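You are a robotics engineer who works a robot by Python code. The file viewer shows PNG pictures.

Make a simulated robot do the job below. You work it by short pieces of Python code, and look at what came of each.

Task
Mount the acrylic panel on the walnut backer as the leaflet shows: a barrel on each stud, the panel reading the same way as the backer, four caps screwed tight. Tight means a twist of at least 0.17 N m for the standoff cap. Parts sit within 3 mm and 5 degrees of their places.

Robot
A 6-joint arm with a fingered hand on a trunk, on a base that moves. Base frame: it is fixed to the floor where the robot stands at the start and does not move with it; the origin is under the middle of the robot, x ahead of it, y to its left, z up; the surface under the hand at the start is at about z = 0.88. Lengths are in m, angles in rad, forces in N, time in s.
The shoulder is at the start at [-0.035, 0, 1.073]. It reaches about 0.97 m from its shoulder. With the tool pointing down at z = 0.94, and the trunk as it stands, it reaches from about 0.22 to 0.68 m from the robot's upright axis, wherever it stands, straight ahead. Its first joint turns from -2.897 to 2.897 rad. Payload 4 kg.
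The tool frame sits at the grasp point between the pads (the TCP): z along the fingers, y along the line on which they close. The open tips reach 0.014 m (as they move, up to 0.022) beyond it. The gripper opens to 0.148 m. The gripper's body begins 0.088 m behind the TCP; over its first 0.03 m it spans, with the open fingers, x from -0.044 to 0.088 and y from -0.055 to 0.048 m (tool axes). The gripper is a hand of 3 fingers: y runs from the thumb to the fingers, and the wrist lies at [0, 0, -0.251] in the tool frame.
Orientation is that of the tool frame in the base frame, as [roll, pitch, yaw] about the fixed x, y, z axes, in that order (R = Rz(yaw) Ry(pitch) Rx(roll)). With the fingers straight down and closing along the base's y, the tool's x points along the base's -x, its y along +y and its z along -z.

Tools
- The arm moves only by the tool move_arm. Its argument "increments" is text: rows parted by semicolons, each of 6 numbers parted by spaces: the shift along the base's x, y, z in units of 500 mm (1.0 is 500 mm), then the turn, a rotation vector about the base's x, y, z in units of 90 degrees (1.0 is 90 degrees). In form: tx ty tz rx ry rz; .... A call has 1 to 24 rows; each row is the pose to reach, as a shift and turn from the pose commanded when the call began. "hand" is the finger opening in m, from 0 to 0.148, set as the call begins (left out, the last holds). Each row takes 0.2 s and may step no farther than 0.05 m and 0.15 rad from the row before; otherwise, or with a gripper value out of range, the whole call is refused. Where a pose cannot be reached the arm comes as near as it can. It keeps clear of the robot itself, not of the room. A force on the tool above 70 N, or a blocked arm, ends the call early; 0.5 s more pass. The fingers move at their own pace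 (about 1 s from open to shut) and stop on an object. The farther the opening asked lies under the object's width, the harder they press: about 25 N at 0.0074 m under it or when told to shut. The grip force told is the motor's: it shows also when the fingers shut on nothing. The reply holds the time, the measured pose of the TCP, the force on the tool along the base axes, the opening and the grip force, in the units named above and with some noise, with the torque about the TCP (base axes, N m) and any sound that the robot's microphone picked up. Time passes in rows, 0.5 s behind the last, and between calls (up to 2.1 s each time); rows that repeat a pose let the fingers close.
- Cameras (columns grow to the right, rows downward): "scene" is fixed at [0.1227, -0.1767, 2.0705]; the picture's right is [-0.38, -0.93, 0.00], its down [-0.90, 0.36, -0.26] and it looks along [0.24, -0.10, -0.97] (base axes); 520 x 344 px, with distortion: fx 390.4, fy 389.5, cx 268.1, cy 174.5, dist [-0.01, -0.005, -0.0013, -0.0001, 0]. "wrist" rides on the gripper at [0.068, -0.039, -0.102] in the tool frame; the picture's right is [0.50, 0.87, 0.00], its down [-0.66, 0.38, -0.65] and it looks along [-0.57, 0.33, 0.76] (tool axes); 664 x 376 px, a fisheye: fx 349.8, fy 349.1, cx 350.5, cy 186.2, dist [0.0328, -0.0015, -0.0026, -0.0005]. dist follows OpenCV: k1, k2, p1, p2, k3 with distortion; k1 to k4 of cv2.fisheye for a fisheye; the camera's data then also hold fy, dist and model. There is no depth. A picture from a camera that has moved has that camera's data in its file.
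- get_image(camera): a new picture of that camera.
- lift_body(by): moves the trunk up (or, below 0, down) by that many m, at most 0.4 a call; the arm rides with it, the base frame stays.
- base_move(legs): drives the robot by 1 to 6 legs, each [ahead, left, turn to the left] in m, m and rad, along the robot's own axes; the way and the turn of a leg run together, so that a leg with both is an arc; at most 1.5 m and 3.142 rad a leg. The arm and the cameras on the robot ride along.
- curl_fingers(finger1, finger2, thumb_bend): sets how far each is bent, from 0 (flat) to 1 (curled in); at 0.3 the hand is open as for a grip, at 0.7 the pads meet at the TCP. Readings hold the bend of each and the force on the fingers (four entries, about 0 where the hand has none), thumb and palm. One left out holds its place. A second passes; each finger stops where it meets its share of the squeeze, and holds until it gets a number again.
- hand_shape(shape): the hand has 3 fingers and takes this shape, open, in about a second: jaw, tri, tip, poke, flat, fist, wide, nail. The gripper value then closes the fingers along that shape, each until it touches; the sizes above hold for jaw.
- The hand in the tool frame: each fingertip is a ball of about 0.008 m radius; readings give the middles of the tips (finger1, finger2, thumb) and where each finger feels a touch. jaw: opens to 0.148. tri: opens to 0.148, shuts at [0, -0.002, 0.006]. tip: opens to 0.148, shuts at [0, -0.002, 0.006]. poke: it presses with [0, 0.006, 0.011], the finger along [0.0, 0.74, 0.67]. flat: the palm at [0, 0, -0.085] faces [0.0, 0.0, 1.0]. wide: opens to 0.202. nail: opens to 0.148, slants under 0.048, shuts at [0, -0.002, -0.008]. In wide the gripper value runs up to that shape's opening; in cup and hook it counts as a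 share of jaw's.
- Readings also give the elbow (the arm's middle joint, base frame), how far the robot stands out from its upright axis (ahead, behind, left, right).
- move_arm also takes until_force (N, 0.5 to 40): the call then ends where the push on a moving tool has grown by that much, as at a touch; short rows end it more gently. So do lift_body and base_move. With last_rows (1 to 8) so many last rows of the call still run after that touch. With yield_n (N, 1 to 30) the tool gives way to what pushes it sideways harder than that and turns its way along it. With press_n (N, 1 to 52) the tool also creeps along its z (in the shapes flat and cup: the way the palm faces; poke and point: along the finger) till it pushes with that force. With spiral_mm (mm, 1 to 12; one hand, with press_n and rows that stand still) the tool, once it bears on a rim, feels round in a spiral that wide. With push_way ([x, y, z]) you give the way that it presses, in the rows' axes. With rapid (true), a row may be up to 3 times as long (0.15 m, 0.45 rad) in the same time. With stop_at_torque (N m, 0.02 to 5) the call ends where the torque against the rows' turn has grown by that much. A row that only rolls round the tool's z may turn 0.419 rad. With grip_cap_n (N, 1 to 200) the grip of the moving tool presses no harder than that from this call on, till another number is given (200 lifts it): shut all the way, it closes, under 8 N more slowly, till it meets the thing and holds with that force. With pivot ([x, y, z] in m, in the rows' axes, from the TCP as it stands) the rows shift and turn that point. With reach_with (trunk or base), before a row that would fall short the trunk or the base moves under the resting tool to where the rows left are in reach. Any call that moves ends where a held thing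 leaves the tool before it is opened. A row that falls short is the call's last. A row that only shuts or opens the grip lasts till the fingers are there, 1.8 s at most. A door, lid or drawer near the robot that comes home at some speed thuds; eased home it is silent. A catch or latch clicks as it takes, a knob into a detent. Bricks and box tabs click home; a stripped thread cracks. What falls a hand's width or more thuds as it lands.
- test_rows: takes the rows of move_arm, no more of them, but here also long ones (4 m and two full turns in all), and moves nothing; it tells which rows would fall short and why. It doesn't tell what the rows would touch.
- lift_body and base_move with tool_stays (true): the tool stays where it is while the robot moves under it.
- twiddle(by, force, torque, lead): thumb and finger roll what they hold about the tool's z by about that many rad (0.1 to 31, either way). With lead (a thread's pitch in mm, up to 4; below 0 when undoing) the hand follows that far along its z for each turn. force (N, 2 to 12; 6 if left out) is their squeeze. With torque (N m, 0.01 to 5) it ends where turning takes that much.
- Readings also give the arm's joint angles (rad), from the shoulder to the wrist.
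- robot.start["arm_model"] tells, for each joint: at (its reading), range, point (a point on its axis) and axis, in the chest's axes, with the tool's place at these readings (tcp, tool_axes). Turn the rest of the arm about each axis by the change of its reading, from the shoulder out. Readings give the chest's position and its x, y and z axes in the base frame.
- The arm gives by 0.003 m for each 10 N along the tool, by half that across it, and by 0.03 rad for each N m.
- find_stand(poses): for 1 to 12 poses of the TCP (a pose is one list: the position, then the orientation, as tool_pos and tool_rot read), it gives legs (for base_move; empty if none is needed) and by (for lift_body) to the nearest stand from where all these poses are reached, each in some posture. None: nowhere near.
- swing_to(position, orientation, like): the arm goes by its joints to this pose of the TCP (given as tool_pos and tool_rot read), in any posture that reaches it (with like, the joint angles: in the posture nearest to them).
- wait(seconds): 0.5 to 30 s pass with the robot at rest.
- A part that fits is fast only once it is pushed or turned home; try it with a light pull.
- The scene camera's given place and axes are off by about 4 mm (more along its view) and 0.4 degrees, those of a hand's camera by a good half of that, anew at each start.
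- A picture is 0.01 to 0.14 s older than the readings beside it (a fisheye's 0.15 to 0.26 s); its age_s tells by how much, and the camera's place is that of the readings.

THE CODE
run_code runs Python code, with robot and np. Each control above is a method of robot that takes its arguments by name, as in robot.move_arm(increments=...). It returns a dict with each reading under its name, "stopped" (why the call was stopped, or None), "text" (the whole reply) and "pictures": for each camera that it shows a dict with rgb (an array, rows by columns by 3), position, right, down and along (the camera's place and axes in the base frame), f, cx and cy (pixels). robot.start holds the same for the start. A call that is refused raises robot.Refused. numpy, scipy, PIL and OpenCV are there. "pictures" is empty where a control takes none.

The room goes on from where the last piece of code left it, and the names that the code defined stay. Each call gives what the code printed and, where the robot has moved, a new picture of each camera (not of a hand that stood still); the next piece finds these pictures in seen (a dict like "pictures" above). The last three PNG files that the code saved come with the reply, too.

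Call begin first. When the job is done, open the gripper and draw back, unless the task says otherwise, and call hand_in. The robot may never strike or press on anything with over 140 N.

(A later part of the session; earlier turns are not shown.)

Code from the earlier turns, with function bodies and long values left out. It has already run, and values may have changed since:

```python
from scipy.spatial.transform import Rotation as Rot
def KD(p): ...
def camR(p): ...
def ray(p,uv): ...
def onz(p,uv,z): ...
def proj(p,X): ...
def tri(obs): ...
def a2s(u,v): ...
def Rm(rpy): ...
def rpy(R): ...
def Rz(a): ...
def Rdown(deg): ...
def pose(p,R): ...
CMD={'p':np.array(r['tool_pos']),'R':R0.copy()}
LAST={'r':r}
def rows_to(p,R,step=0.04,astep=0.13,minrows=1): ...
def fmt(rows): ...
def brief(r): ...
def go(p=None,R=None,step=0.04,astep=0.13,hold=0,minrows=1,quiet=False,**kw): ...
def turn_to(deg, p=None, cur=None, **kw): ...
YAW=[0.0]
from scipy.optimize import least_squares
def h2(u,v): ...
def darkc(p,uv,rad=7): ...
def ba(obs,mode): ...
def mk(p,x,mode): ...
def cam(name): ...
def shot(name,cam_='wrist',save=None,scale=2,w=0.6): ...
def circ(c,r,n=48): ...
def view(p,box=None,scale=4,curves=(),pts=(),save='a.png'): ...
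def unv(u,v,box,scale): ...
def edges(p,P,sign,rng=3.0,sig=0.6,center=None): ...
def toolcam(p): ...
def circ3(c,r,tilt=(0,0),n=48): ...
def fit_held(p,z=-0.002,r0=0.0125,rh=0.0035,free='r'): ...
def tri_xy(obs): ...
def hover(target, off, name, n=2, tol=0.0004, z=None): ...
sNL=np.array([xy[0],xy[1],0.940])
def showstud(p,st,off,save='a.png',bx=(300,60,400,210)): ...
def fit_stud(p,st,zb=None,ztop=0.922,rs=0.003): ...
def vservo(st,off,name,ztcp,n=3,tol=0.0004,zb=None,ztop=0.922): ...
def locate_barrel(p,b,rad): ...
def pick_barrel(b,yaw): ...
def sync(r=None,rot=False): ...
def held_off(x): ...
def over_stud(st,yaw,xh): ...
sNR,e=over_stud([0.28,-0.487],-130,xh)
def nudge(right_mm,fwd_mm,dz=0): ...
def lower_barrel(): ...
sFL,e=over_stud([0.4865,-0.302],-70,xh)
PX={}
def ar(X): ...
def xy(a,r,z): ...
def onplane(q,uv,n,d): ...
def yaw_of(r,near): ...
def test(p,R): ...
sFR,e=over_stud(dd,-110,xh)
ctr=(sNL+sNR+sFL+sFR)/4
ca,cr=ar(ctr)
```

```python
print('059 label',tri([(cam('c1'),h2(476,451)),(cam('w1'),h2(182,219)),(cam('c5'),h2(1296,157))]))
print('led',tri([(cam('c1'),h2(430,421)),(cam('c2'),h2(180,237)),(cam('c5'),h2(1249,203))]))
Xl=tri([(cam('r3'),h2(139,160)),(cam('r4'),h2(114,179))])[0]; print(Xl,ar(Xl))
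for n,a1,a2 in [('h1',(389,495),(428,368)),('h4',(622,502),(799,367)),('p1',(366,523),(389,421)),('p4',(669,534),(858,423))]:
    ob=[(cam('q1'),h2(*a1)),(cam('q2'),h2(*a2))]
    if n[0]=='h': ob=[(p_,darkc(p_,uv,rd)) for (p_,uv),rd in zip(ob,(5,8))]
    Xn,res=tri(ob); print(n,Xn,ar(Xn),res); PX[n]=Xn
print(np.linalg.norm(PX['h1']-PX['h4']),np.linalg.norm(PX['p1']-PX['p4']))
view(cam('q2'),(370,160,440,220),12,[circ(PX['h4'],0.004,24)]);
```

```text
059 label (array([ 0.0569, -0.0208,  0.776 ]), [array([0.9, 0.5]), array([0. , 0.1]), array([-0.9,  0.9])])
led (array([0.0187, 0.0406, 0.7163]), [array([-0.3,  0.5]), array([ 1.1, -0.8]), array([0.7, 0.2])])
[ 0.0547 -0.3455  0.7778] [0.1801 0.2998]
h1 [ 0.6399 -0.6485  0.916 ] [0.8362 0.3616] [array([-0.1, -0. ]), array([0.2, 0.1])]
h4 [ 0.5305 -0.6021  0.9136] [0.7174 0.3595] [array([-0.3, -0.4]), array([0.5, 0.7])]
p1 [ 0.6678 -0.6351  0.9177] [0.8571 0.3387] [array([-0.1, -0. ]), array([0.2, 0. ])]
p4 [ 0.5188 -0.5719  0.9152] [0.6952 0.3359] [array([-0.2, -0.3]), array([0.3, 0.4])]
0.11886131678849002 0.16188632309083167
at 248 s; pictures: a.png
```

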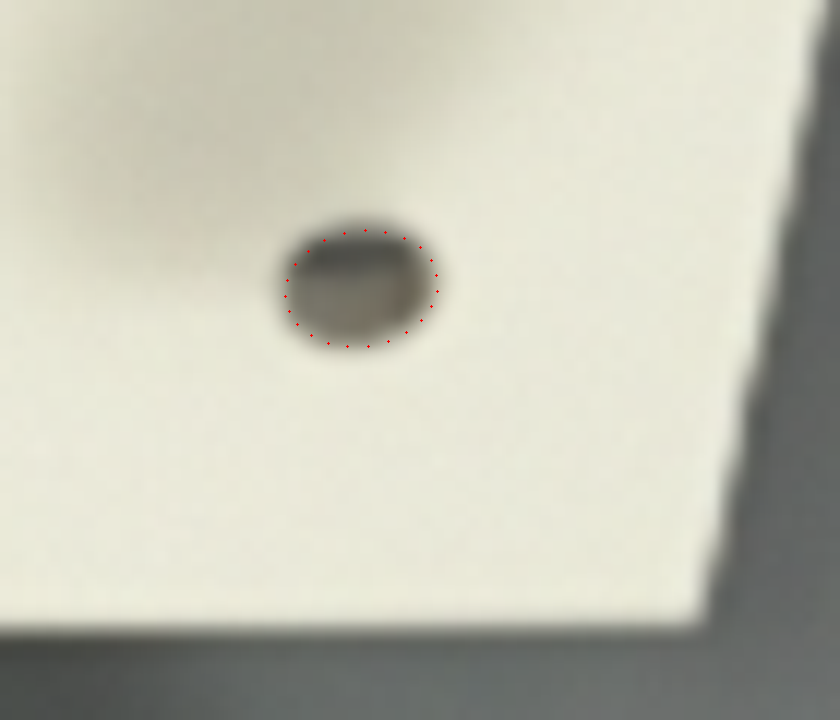

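```python
go(xy(0.70,0.43,0.99))
r=robot.base_move(legs=[[0.055,0,0]]); print(r['stopped'],r['robot x, y, heading'],ar(r['robot x, y, heading']),r['tool_pos'])
r=robot.wait(seconds=1.5); LAST['r']=r; sync(r,True); YAW[0]=yaw_of(r,38); print(YAW,r['robot x, y, heading'])
robot.hand_shape(shape='wide')
turn_to(37.7,xy(0.777,0.43,0.96),hand=0.202,hold=4); p=shot('q3',save='a.png'); print(p['rd']['joint angles'],p['rd']['fingertips'])
```

```text
t248 pos [0.4876, -0.6592, 0.9921] yaw 37.8 z [ 0.004  0.001 -1.   ] F [0.1, 0.2, -0.4] T [-0.02, -0.01, 0.01] gap 0.1482 gf 0.1 q7 -2.756 stop: None []
None [0.0092, -0.3753, -0.371] [0.1491 0.3445] [0.5412, -0.6799, 0.9921]
[np.float64(37.79187524852968)] [0.0095, -0.3754, -0.371]
t253 pos [0.5608, -0.6915, 0.9615] yaw 37.8 z [ 0.002  0.002 -1.   ] F [0.31, 0.22, -0.22] T [-0.01, 0.01, -0.01] gap 0.2012 gf 0.1 q7 -2.752 stop: None []
q3 pt [ 0.5611 -0.6914  0.9604] tp [ 0.5609 -0.6915  0.9614] pt-cmd [ 1.8 -1.6  0.4] rot err [ 0.08 -0.11  0.1 ] F [-0.01, -0.23, -0.05]
[0.143, 0.777, 0.0, 0.881, 0.026, 1.316, -2.752] [[0.0938, 0.0547, -0.0107], [-0.096, 0.055, -0.0125], [0.0007, -0.1087, -0.0131]]
at 254 s; pictures: scene, wrist, a.png
```

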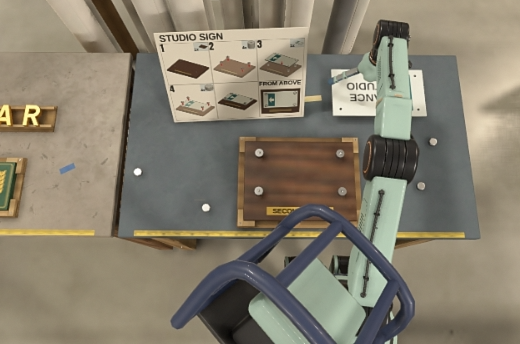

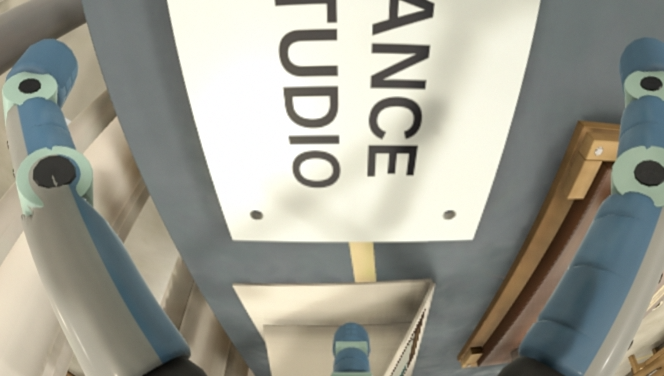

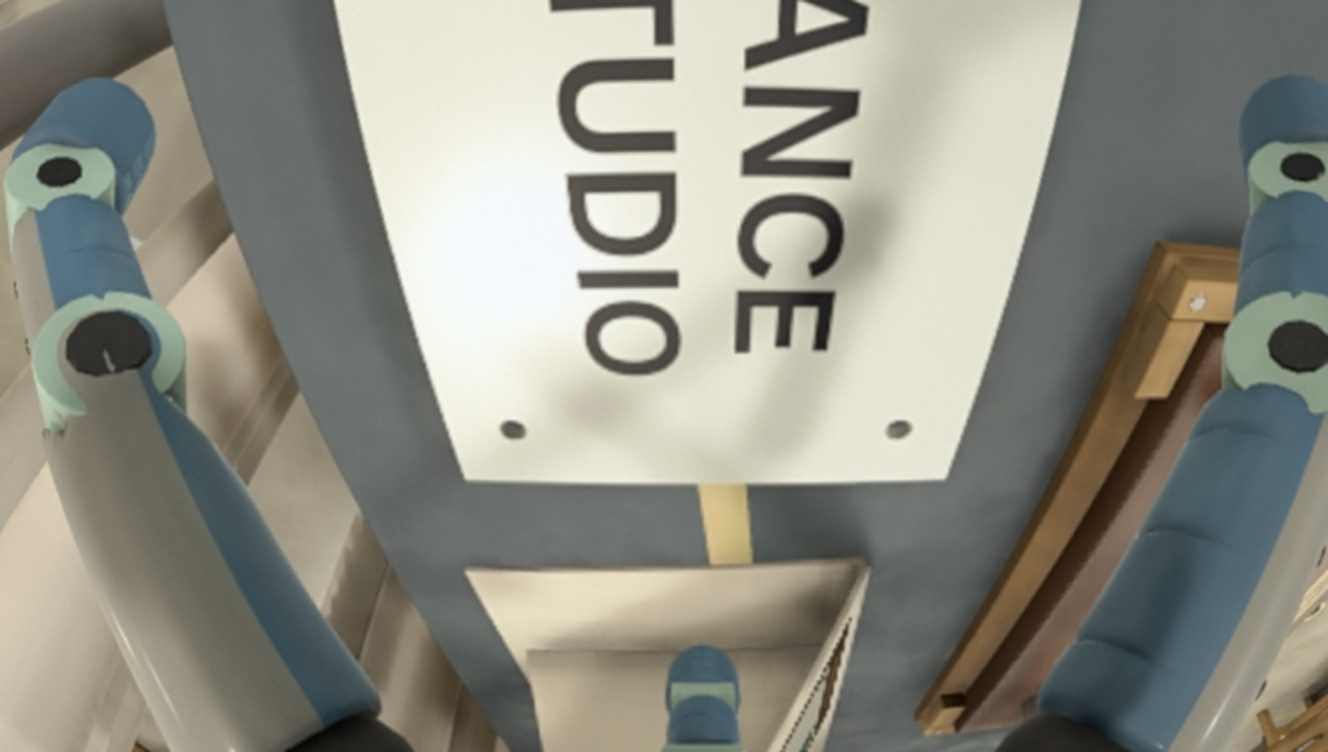

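```python
H=np.array([[-np.sqrt(3)/2,0.5,0],[-0.5,-np.sqrt(3)/2,0],[0,0,1]]).T  # columns: forward, left(cam), down
H[:,1]=np.cross(H[:,2],H[:,0]); print(H)
def panel_model(y,fmin=-0.12):
    # y: f,s,d, rx,ry,rz, e,w,rh ; in tool frame
    R=H@Rot.from_rotvec(y[3:6]).as_matrix(); o=H@y[:3]; e,w,rh=y[6:9]
    T=lambda P:P@R.T+o
    ff=np.linspace(fmin,e-0.004,40); ss=np.linspace(-w/2+0.004,w/2-0.004,40); z=np.zeros(40)
    return [T(np.c_[ff,z+w/2,z]),T(np.c_[ff,z-w/2,z]),T(np.c_[z+e,ss,z]),T(circ3([0,0.06,0],rh,n=24)),T(circ3([0,-0.06,0],rh,n=24))],R,o
def fit_panel(p,y0,rngs=(6,3,1.5),fmin=-0.115,fix=False,mask=None,save='a.png'):
    q=toolcam(p); y=np.array(y0,float)
    for rng in rngs:
        M,R,o=panel_model(y,fmin); c=proj(q,o+R@[-0.04,0,0])
        E=[edges(q,m,-1,rng,center=c) for m in M[:3]]+[edges(q,m,1,min(rng,3)) for m in M[3:]]
        W=[(e[2]>8)*(e[0][:,1]>2)*(e[0][:,1]<373)*1.0 for e in E]
        if mask: W=[w*mask(e[0]) for w,e in zip(W,E)]
        def f(y):
            out=[((proj(q,m)-e[0])*e[1]).sum(1)*w for m,e,w in zip(panel_model(y,fmin)[0],E,W)]
            return np.r_[np.concatenate(out),(y[6:8]-np.array(y0[6:8]))*(2e4 if fix else 1)]
        so=least_squares(f,y,loss='soft_l1',f_scale=0.3,x_scale=[1e-3]*3+[.005]*3+[1e-3]*3); y=so.x
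    print('panel f,s,d',np.round(y[:3]*1000,1),'rot(f,s,d)',np.round(np.degrees(y[3:6]),2),'e,w,rh',np.round(y[6:]*1000,2),'rms %.2f'%so.fun.std())
    if save: view(q,None,2,panel_model(y,fmin)[0],save=save)
    return y
def init_panel(p,u1,u2,d):
    q=toolcam(p); hs=[H.T@onz(q,darkc(q,u,8),d) for u in(u1,u2)]; m=(hs[0]+hs[1])/2; dl=hs[0]-hs[1]; 
    if dl[1]<0: dl=-dl
    print(hs,np.linalg.norm(dl))
    return np.r_[m,0,0,-np.arctan2(dl[0],dl[1]),0.024,0.164,0.004]
p=cam('q3'); y=init_panel(p,(256,215),(449,215),p['pt'][2]-0.915); y=fit_panel(p,y,fmin=-0.125)
def panel_world(p,y):
    M,R,o=panel_model(y); Rw=p['Rt']@R; ow=p['pt']+p['Rt']@o
    print('  hole-mid world',ow,ar(ow),'azimuth %.2f'%np.degrees(np.arctan2(Rw[1,0],Rw[0,0])),'normal',Rw[:,2]); return ow,Rw
panel_world(p,y)
p=cam('q2'); y2=init_panel(p,(214,184),(399,184),p['pt'][2]-0.915); y2=fit_panel(p,y2,fmin=-0.11,save=None,mask=lambda uv:~((uv[:,0]<175)&(uv[:,1]>40)&(uv[:,1]<110))); panel_world(p,y2);
```

```text
[[-0.866 -0.5    0.   ]
 [ 0.5   -0.866  0.   ]
 [ 0.     0.     1.   ]]
[array([0.0693, 0.0577, 0.0454]), array([ 0.0687, -0.0613,  0.0454])] 0.1190460443481227
panel f,s,d [70.3 -1.8 46.7] rot(f,s,d) [-0.13  0.04 -0.05] e,w,rh [ 24.83 164.02   4.01] rms 0.10
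  hole-mid world [ 0.586  -0.6256  0.9139] [0.7777 0.3605] azimuth 67.85 normal [ 0.0043  0.0011 -1.    ]
[array([0.0583, 0.0881, 0.0621]), array([ 0.0575, -0.0306,  0.0621])] 0.11874987374434043
panel f,s,d [59.5 28.9 63.6] rot(f,s,d) [-0.18  0.06 -0.04] e,w,rh [ 24.95 164.16   4.07] rms 0.13
  hole-mid world [ 0.5863 -0.6246  0.9136] [0.7776 0.3595] azimuth 67.82 normal [ 0.0047  0.001  -1.    ]
at 254 s; pictures: a.png
```

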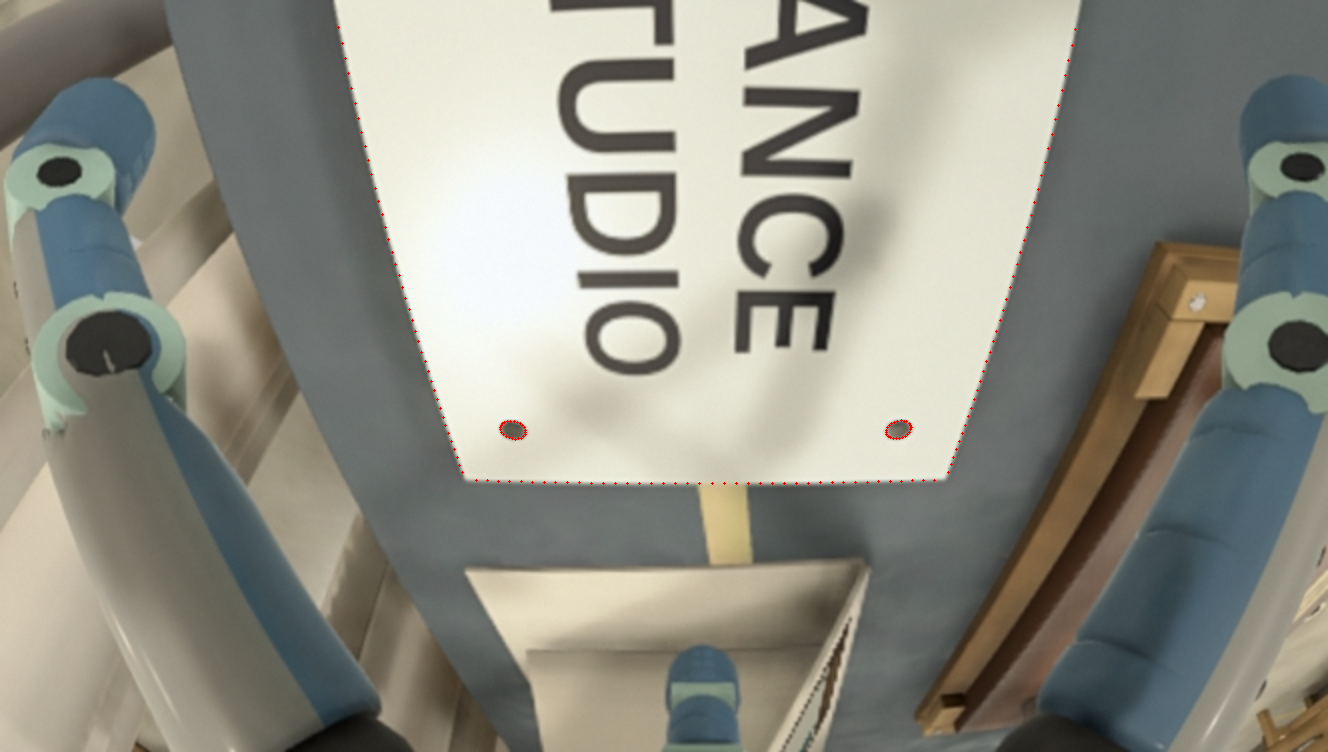

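```python
yP=y.copy()
def hand_shift(df,ds,dd=0): return CMD['R']@H@np.array([df,ds,dd])
go(CMD['p']+hand_shift(yP[0]-0.0705,yP[1],0.025),step=0.01)
p=shot('q4'); yP=fit_panel(p,np.r_[0.0705,0,yP[2]-0.025,yP[3:]],save=None,fmin=-0.075); panel_world(p,yP)
go(CMD['p']+hand_shift(yP[0]-0.0705,yP[1],yP[2]-0.002),step=0.005,until_force=4)
p=shot('q5'); yP=fit_panel(p,np.r_[0.0705,0,0.002,yP[3:]],fmin=-0.04,mask=lambda uv:uv[:,1]>120); panel_world(p,yP); print(p['rd']['finger forces'])
```

```text
t255 pos [0.559, -0.6899, 0.9348] yaw 37.8 z [ 0.002  0.002 -1.   ] F [-0.7, 0.9, -0.3] T [0.03, -0.01, -0.01] gap 0.2012 gf 0.0 q7 -2.754 stop: None []
q4 pt [ 0.5589 -0.6892  0.9351] tp [ 0.559  -0.6897  0.9351] pt-cmd [1.3 0.1 0.1] rot err [ 0.05 -0.12  0.08] F [-0.04, -0.19, -0.16]
panel f,s,d [70.1  0.5 22.1] rot(f,s,d) [-0.22  0.02 -0.02] e,w,rh [ 25.02 164.14   4.02] rms 0.14
  hole-mid world [ 0.5859 -0.6245  0.9131] [0.7772 0.3595] azimuth 67.80 normal [ 0.0059 -0.0003 -1.    ]
t257 pos [0.5586, -0.6892, 0.9143] yaw 37.8 z [ 0.002  0.002 -1.   ] F [0.8, 0.7, 0.2] T [-0.02, 0.01, -0.01] gap 0.2012 gf 0.0 q7 -2.756 stop: None []
q5 pt [ 0.5583 -0.69    0.9142] tp [ 0.5587 -0.6891  0.9145] pt-cmd [ 0.5 -0.2 -0.6] rot err [ 0.1  -0.06  0.12] F [0.1, 0.01, 0.05]
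panel f,s,d [70.8  1.5  0.6] rot(f,s,d) [-0.15 -0.02 -0.  ] e,w,rh [ 25.25 163.96   4.08] rms 0.08
  hole-mid world [ 0.5865 -0.6251  0.9138] [0.7779 0.3599] azimuth 67.82 normal [ 0.0035  0.0004 -1.    ]
[0.0, 0.0, 0.0, 0.1, 0.0, 0.0]
at 258 s; pictures: scene, wrist, a.png
```

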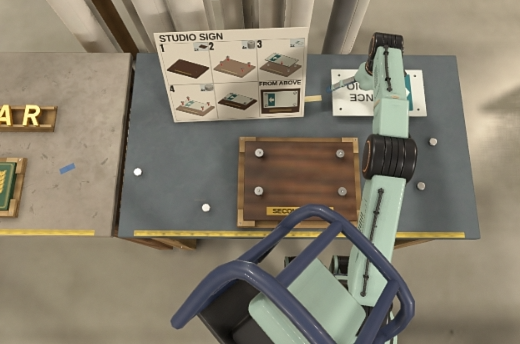

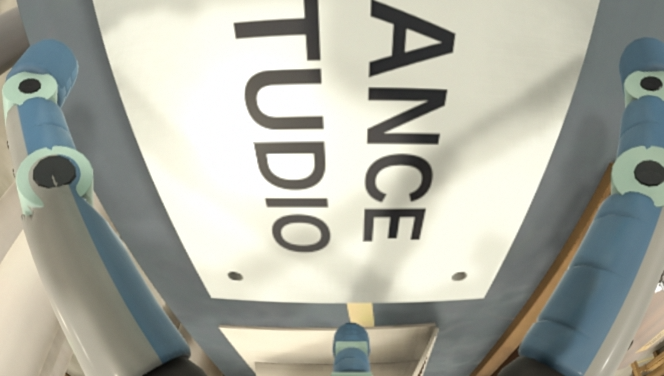

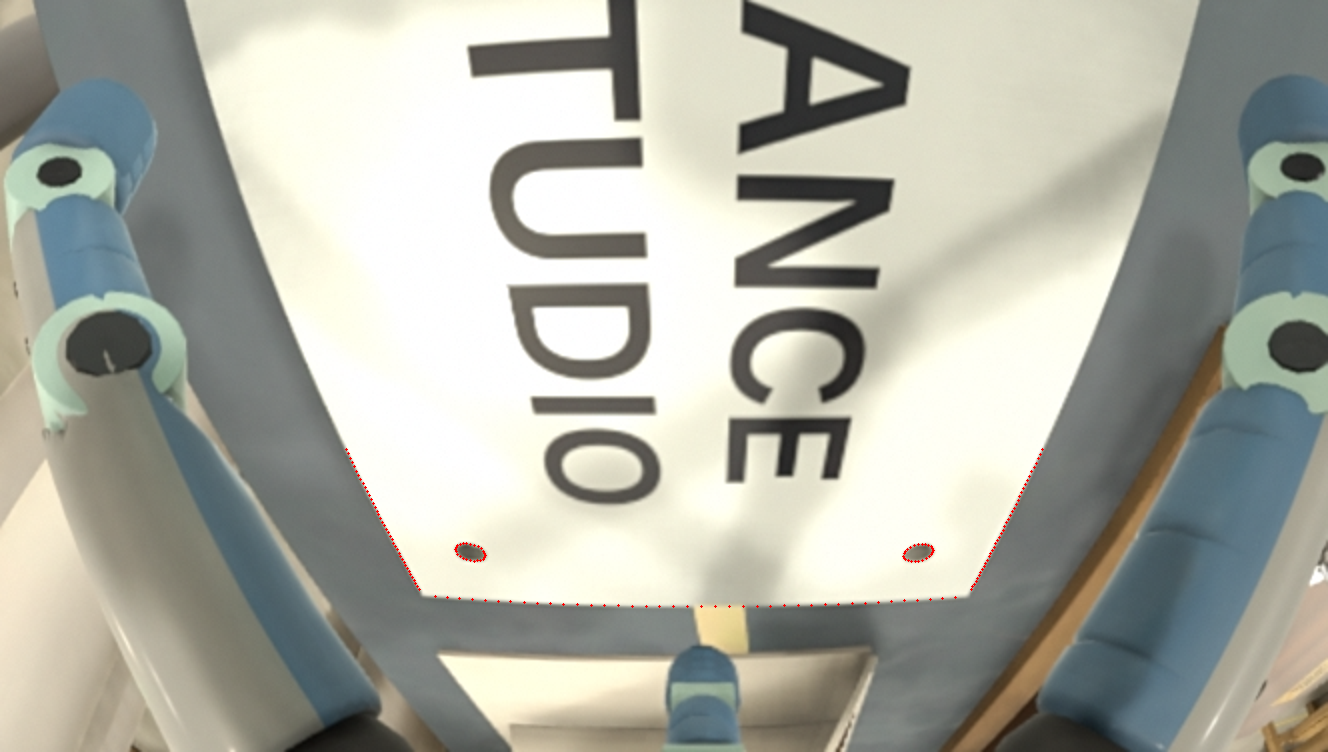

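```python
go(CMD['p']+hand_shift(0.0003,0.0012,0.0135),step=0.002,until_force=3)
pm=lambda uv:uv[:,1]>125
def pmask(uv): return (uv[:,1]>125)&~((abs(uv[:,0]-351)<25)&(uv[:,1]>300))&~((uv[:,0]<130)|(uv[:,0]>575))
p=shot('q6'); yP=fit_panel(p,np.r_[0.0705,0,-0.0125,yP[3:]],fmin=-0.09,mask=pmask); panel_world(p,yP); print(p['rd']['finger forces'],p['rd']['fingertips'])
```

```text
t259 pos [0.5581, -0.6895, 0.9009] yaw 37.8 z [ 0.002  0.002 -1.   ] F [-0.1, -0.2, -0.3] T [0.01, 0.02, 0.01] gap 0.2012 gf 0.0 q7 -2.754 stop: None []
q6 pt [ 0.5585 -0.6893  0.9009] tp [ 0.5582 -0.6896  0.9008] pt-cmd [-0.6  0.7 -0.5] rot err [ 0.1  -0.07  0.09] F [-0.24, 0.03, -0.35]
panel f,s,d [ 69.9   1.  -12.1] rot(f,s,d) [-0.18  0.01 -0.  ] e,w,rh [ 24.9  163.92   4.11] rms 0.09
  hole-mid world [ 0.5859 -0.625   0.9131] [0.7773 0.36  ] azimuth 67.79 normal [ 0.0041  0.0008 -1.    ]
[0.0, 0.0, 0.0, 0.1, 0.0, 0.1] [[0.0938, 0.0547, -0.0107], [-0.096, 0.055, -0.0125], [0.0007, -0.1087, -0.0131]]
at 260 s; pictures: scene, wrist, a.png
```

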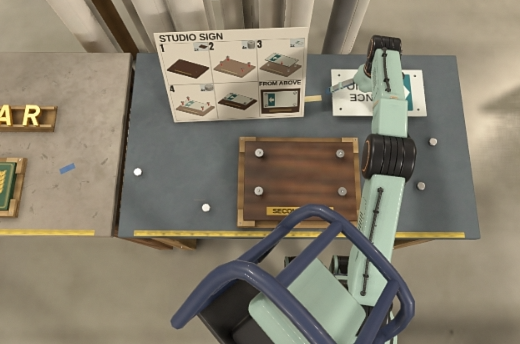

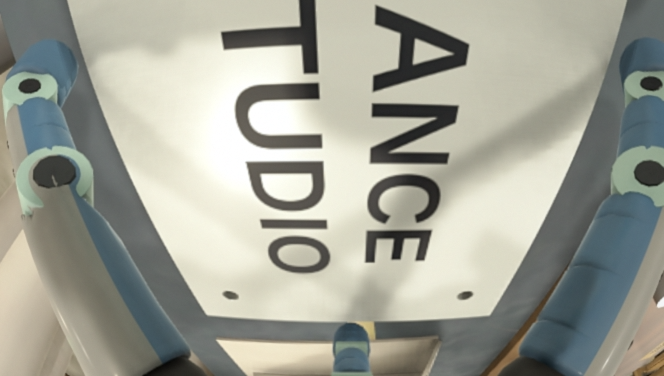

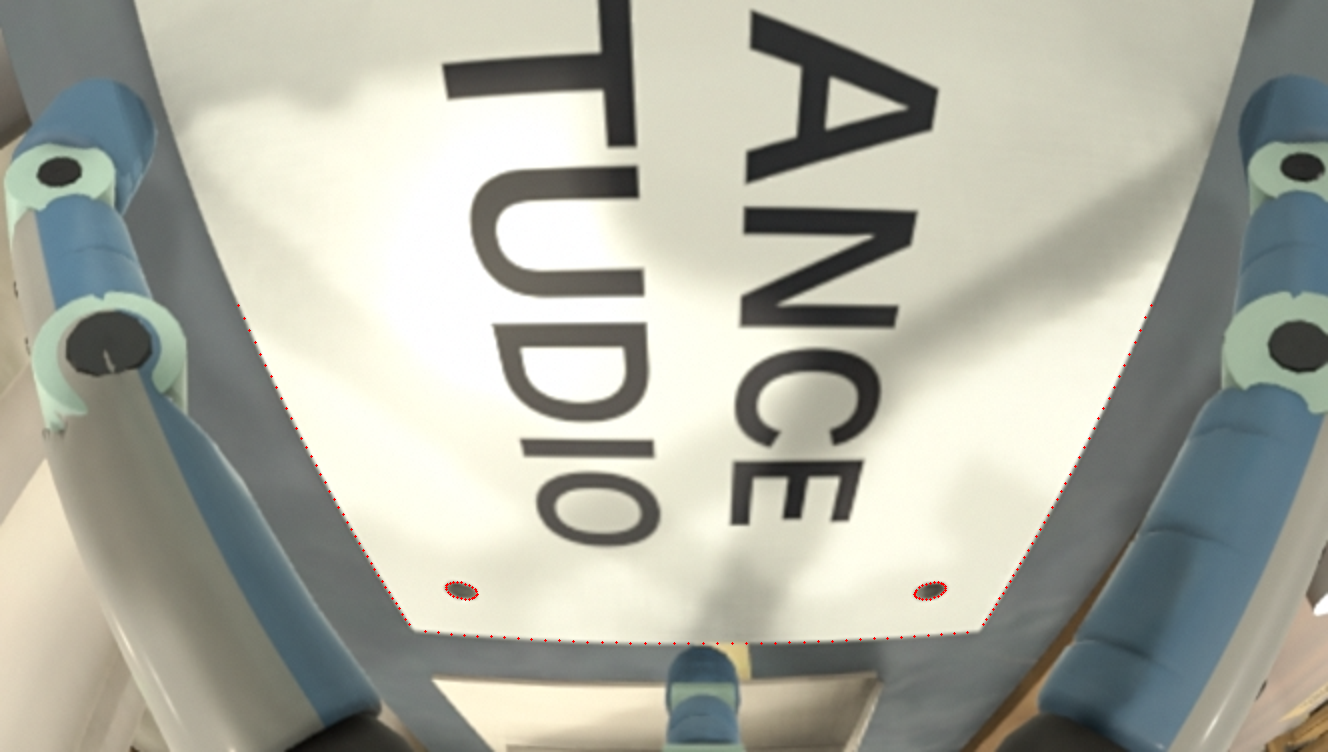

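```python
r=go(hand=0.165,grip_cap_n=15,hold=10); print(r['text'])
p=shot('q7',w=1.5); yP=fit_panel(p,yP,fmin=-0.08,mask=pmask); panel_world(p,yP); print(p['rd']['finger forces'],p['rd']['fingertips'],p['rd']['gripper_force'])
```

```text
t263 pos [0.5581, -0.6885, 0.9033] yaw 37.8 z [ 0.003  0.003 -1.   ] F [1.44, 0.57, 3.1] T [0.1, -0.01, 0.05] gap 0.1882 gf 15.5 q7 -2.756 stop: None []
t: 262.7
tool_pos: [0.5581, -0.6885, 0.9033]
tool_rot: [3.141, 0.004, -2.481]
wrist_force: [2.2, 1.9, 4.2]
mean force: [1.44, 0.57, 3.1]
wrist_torque: [0.1, -0.01, 0.05]
finger_gap: 0.1882
gripper_force: 15.5
shape: wide
bend: [0.14, 0.13, 0.07]
finger forces: [12.1, 10.9, 0.1, 0.1, 13.6, 0.1]
fingertips: [[0.0857, 0.0508, -0.0067], [-0.088, 0.0512, -0.0077], [-0.0013, -0.1023, -0.0085]]
touch: [[0.0825, 0.0454, -0.009], [-0.083, 0.0482, -0.0078], [0.0021, -0.0973, -0.0087]]
joint angles: [0.141, 0.813, 0.0, 0.976, 0.03, 1.183, -2.756]
elbow: [0.2654, -0.5217, 1.2476]
joints allow a turn about the tool's z of: [5.76, -0.175]
trunk travel left (down, up): [-0.225, 0.092]
robot x, y, heading: [0.0095, -0.3754, -0.371]
stands out: [0.726, 0.302, 0.356, 0.26]
chest position: [-0.0504, -0.3528, 1.0765]
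chest axes: [[0.9174, -0.3606, -0.1685], [0.3658, 0.9307, -0.0002], [0.1568, -0.0614, 0.9857]]
q7 pt [ 0.5581 -0.6882  0.9028] tp [ 0.5581 -0.6883  0.9033] pt-cmd [-1.   1.8  1.4] rot err [ 0.19 -0.11  0.14] F [1.43, 1.18, 3.73]
panel f,s,d [ 68.8   0.7 -10.2] rot(f,s,d) [-0.14 -0.14  0.09] e,w,rh [ 24.9  163.89   4.07] rms 0.09
  hole-mid world [ 0.5847 -0.6247  0.9133] [0.7762 0.3602] azimuth 67.75 normal [ 0.0032 -0.     -1.    ]
[12.7, 10.9, 0.0, 0.0, 14.0, 0.1] [[0.0867, 0.0492, -0.0065], [-0.088, 0.0512, -0.0077], [-0.0013, -0.1023, -0.0085]] 14.9
at 264 s; pictures: scene, wrist, a.png
```

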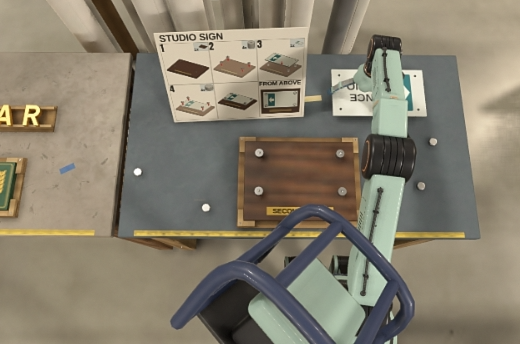

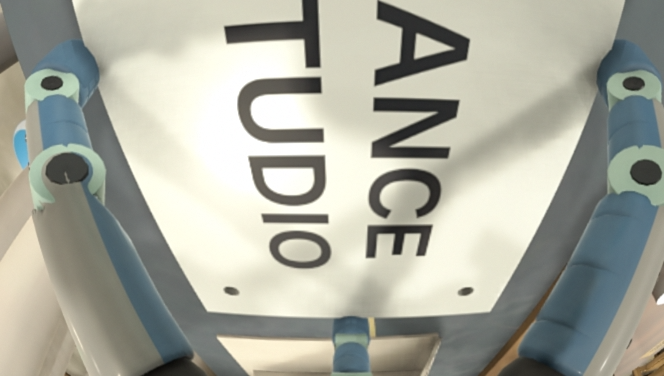

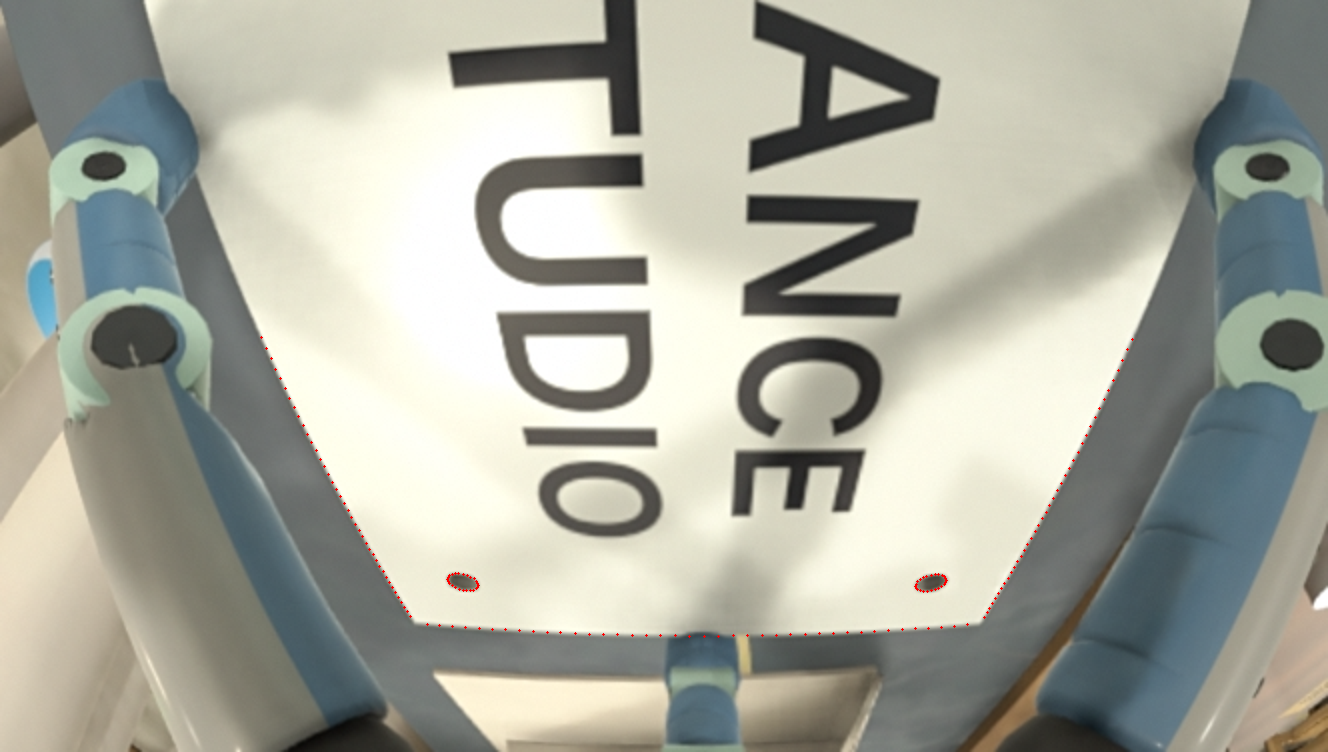

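```python
r=go(CMD['p']+[0,0,0.011],step=0.002)
for i in range(3):
    p=shot('q8',w=2.5); yP=fit_panel(p,yP,fmin=-0.08,mask=pmask); panel_world(p,yP); print(p['rd']['finger forces'],p['rd']['fingertips'],p['rd']['gripper_force'],p['rd'].get('touch'),p['rd']['wrist_torque'])
```

```text
t266 pos [0.5597, -0.6893, 0.9171] yaw 37.6 z [ 0.008 -0.009 -1.   ] F [-0.4, 1.6, 7.4] T [-0.26, -0.15, -0.03] gap 0.1729 gf 5.1 q7 -2.749 stop: None []
q8 pt [ 0.5598 -0.689   0.917 ] tp [ 0.5599 -0.6895  0.9171] pt-cmd [0.6 1.  4.6] rot err [-0.54 -0.51  0.01] F [-1.4, 1.46, 8.57]
panel f,s,d [-11.5 -16.3 -59.7] rot(f,s,d) [ -30.86 -144.3   -23.51] e,w,rh [ 24.88 163.89   1.56] rms 0.07
  hole-mid world [ 0.5398 -0.6929  0.9765] [0.7601 0.4402] azimuth -91.51 normal [ 0.1882 -0.5379  0.8217]
[2.3, 1.9, 0.0, 0.0, 5.2, 0.0] [[0.0765, 0.0458, 0.0014], [-0.0781, 0.0442, -0.0003], [-0.0005, -0.0901, 0.0007]] 5.4 [[0.0741, 0.041, 0.0058], [-0.0741, 0.0419, 0.0042], [-0.0003, -0.093, 0.0066]] [-0.3, -0.16, -0.04]
q8 pt [ 0.5598 -0.689   0.917 ] tp [ 0.5599 -0.6895  0.9171] pt-cmd [0.6 1.  4.6] rot err [-0.54 -0.51  0.02] F [-1.35, 1.27, 9.05]
panel f,s,d [-38.5  16.6 -64.7] rot(f,s,d) [ 177.5  -116.76   33.74] e,w,rh [  2.88 113.59   0.  ] rms 0.03
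  hole-mid world [ 0.5599 -0.7303  0.9821] [0.7927 0.4674] azimuth 132.82 normal [0.4967 0.3926 0.774 ]
[2.3, 1.9, 0.0, 0.1, 5.3, 0.0] [[0.0765, 0.0458, 0.0014], [-0.0781, 0.0442, -0.0003], [-0.0005, -0.0901, 0.0007]] 5.1 [[0.0736, 0.0408, 0.0039], [-0.0738, 0.042, 0.0052], [-0.0003, -0.0931, 0.0071]] [-0.28, -0.13, -0.04]
q8 pt [ 0.5598 -0.689   0.917 ] tp [ 0.5599 -0.6895  0.9171] pt-cmd [0.6 1.  4.6] rot err [-0.54 -0.51  0.02] F [-1.37, 1.65, 8.87]
panel f,s,d [-177.3 -173.1 -133.9] rot(f,s,d) [131.75  42.57 123.42] e,w,rh [  2.88 113.59   0.  ] rms 0.00
  hole-mid world [ 0.3312 -0.7862  1.0498] [0.6016 0.6049] azimuth -20.97 normal [0.6931 0.7122 0.1115]
[2.3, 1.8, 0.0, 0.1, 5.1, 0.0] [[0.0765, 0.0458, 0.0014], [-0.0781, 0.0442, -0.0003], [-0.0005, -0.0901, 0.0007]] 5.2 [[0.0742, 0.0412, 0.0055], [-0.074, 0.0422, 0.0054], [-0.0003, -0.0926, 0.0068]] [-0.24, -0.16, -0.03]
at 273 s; pictures: scene, wrist, a.png
```

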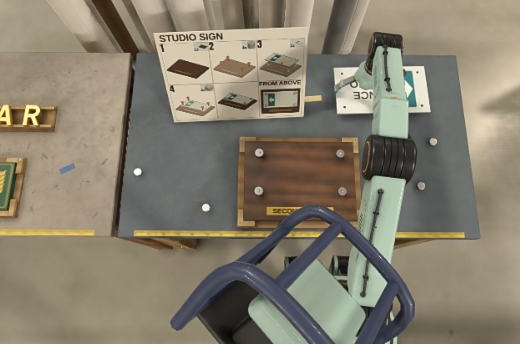

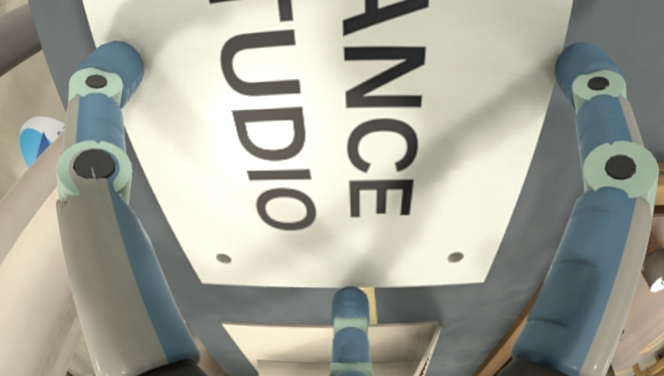

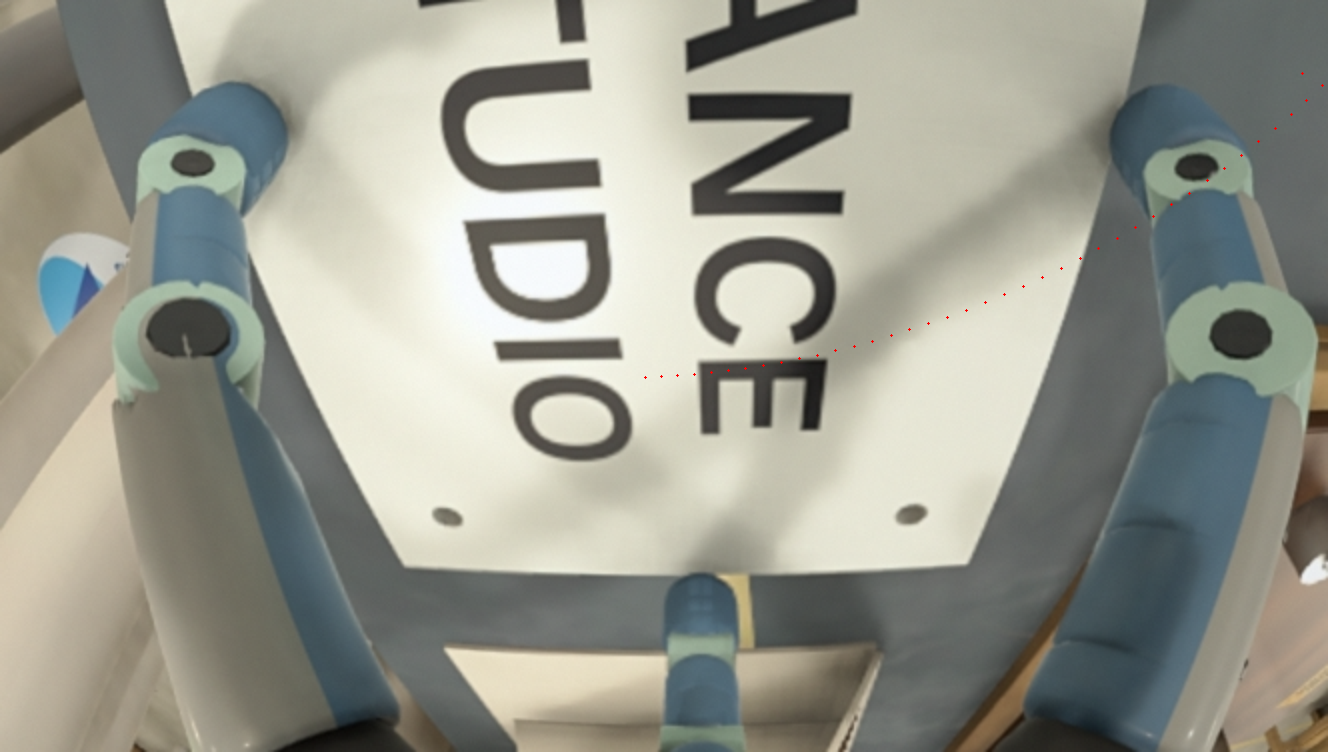

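```python
r=go(CMD['p']+[0,0,0.05],step=0.01)
go(hand=0.202,hold=4)
p=shot('q9'); 
yP=init_panel(p,*[proj(p,xy(0.783+d_,0.37,0.914)) for d_ in(0.06,-0.06)],p['pt'][2]-0.9135); yP=fit_panel(p,yP,fmin=-0.11); panel_world(p,yP)
for b_ in (0.0,0.05,0.1,0.15,0.2,0.3):
    r=robot.curl_fingers(finger1=b_,finger2=b_,thumb_bend=b_); r=robot.wait(seconds=1.0); T=np.array(r['fingertips'])
    print(b_,r['shape'],r['bend'],'radial',np.hypot(T[:,0],T[:,1]),'z',T[:,2],r['finger_gap'])
    if b_ in(0.0,0.1): shot('cf%d'%(b_*10),save='b.png' if b_==0 else 'c.png')
```

```text
t274 pos [0.5603, -0.6892, 0.9282] yaw 37.8 z [ 0.001  0.    -1.   ] F [-1.6, 0.7, -0.2] T [-0.03, 0.04, -0.04] gap 0.1629 gf 0.1 q7 -2.752 stop: stopped in row 4: the held thing left the tool; the commanded pose is now the measured one []
t276 pos [0.56, -0.6891, 0.9278] yaw 37.8 z [ 0.001  0.    -1.   ] F [0.01, -0.09, 0.05] T [-0.02, 0.02, 0.01] gap 0.2006 gf 0.0 q7 -2.754 stop: None []
q9 pt [ 0.5596 -0.689   0.9281] tp [ 0.56   -0.6891  0.9278] pt-cmd [-0.7  0.2 -0.1] rot err [ 0.09 -0.06  0.08] F [-0.13, 0.1, -0.17]
[array([0.0595, 0.0663, 0.0146]), array([ 0.0557, -0.0528,  0.0146])] 0.11918011176805716
panel f,s,d [58.6  6.7 15.4] rot(f,s,d) [-0.14  0.04 -1.66] e,w,rh [ 25.06 164.08   4.08] rms 0.14
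  hole-mid world [ 0.588  -0.6373  0.9128] [0.7839 0.3706] azimuth 69.44 normal [ 0.0037  0.0012 -1.    ]
0.0 fingers [0.0, 0.03, 0.0] radial [0.115  0.1104 0.1116] z [-0.0158 -0.0126 -0.0136] 0.1812
cf0 pt [ 0.5596 -0.689   0.9281] tp [ 0.56   -0.6891  0.9278] pt-cmd [-0.7  0.2 -0.1] rot err [ 0.09 -0.06  0.08] F [-0.22, 0.51, 0.09]
0.05 fingers [0.05, 0.05, 0.06] radial [0.1094 0.1101 0.1091] z [-0.011  -0.0105 -0.0113] 0.1744
0.1 fingers [0.1, 0.09, 0.07] radial [0.1055 0.1048 0.1038] z [-0.007  -0.0068 -0.0081] 0.166
cf1 pt [ 0.5596 -0.689   0.9281] tp [ 0.56   -0.6891  0.9278] pt-cmd [-0.7  0.2 -0.1] rot err [ 0.09 -0.06  0.08] F [-0.07, 0.19, 0.35]
0.15 fingers [0.15, 0.15, 0.1] radial [0.0989 0.0992 0.0989] z [-0.0038 -0.0035 -0.0032] 0.1571
0.2 fingers [0.2, 0.2, 0.1] radial [0.0937 0.0938 0.0942] z [-0.0004  0.0003 -0.0006] 0.1472
0.3 fingers [0.3, 0.3, 0.3] radial [0.0817 0.0826 0.0817] z [0.0067 0.0051 0.0063] 0.1261
at 289 s; pictures: scene, wrist, a.png, b.png, c.png
```

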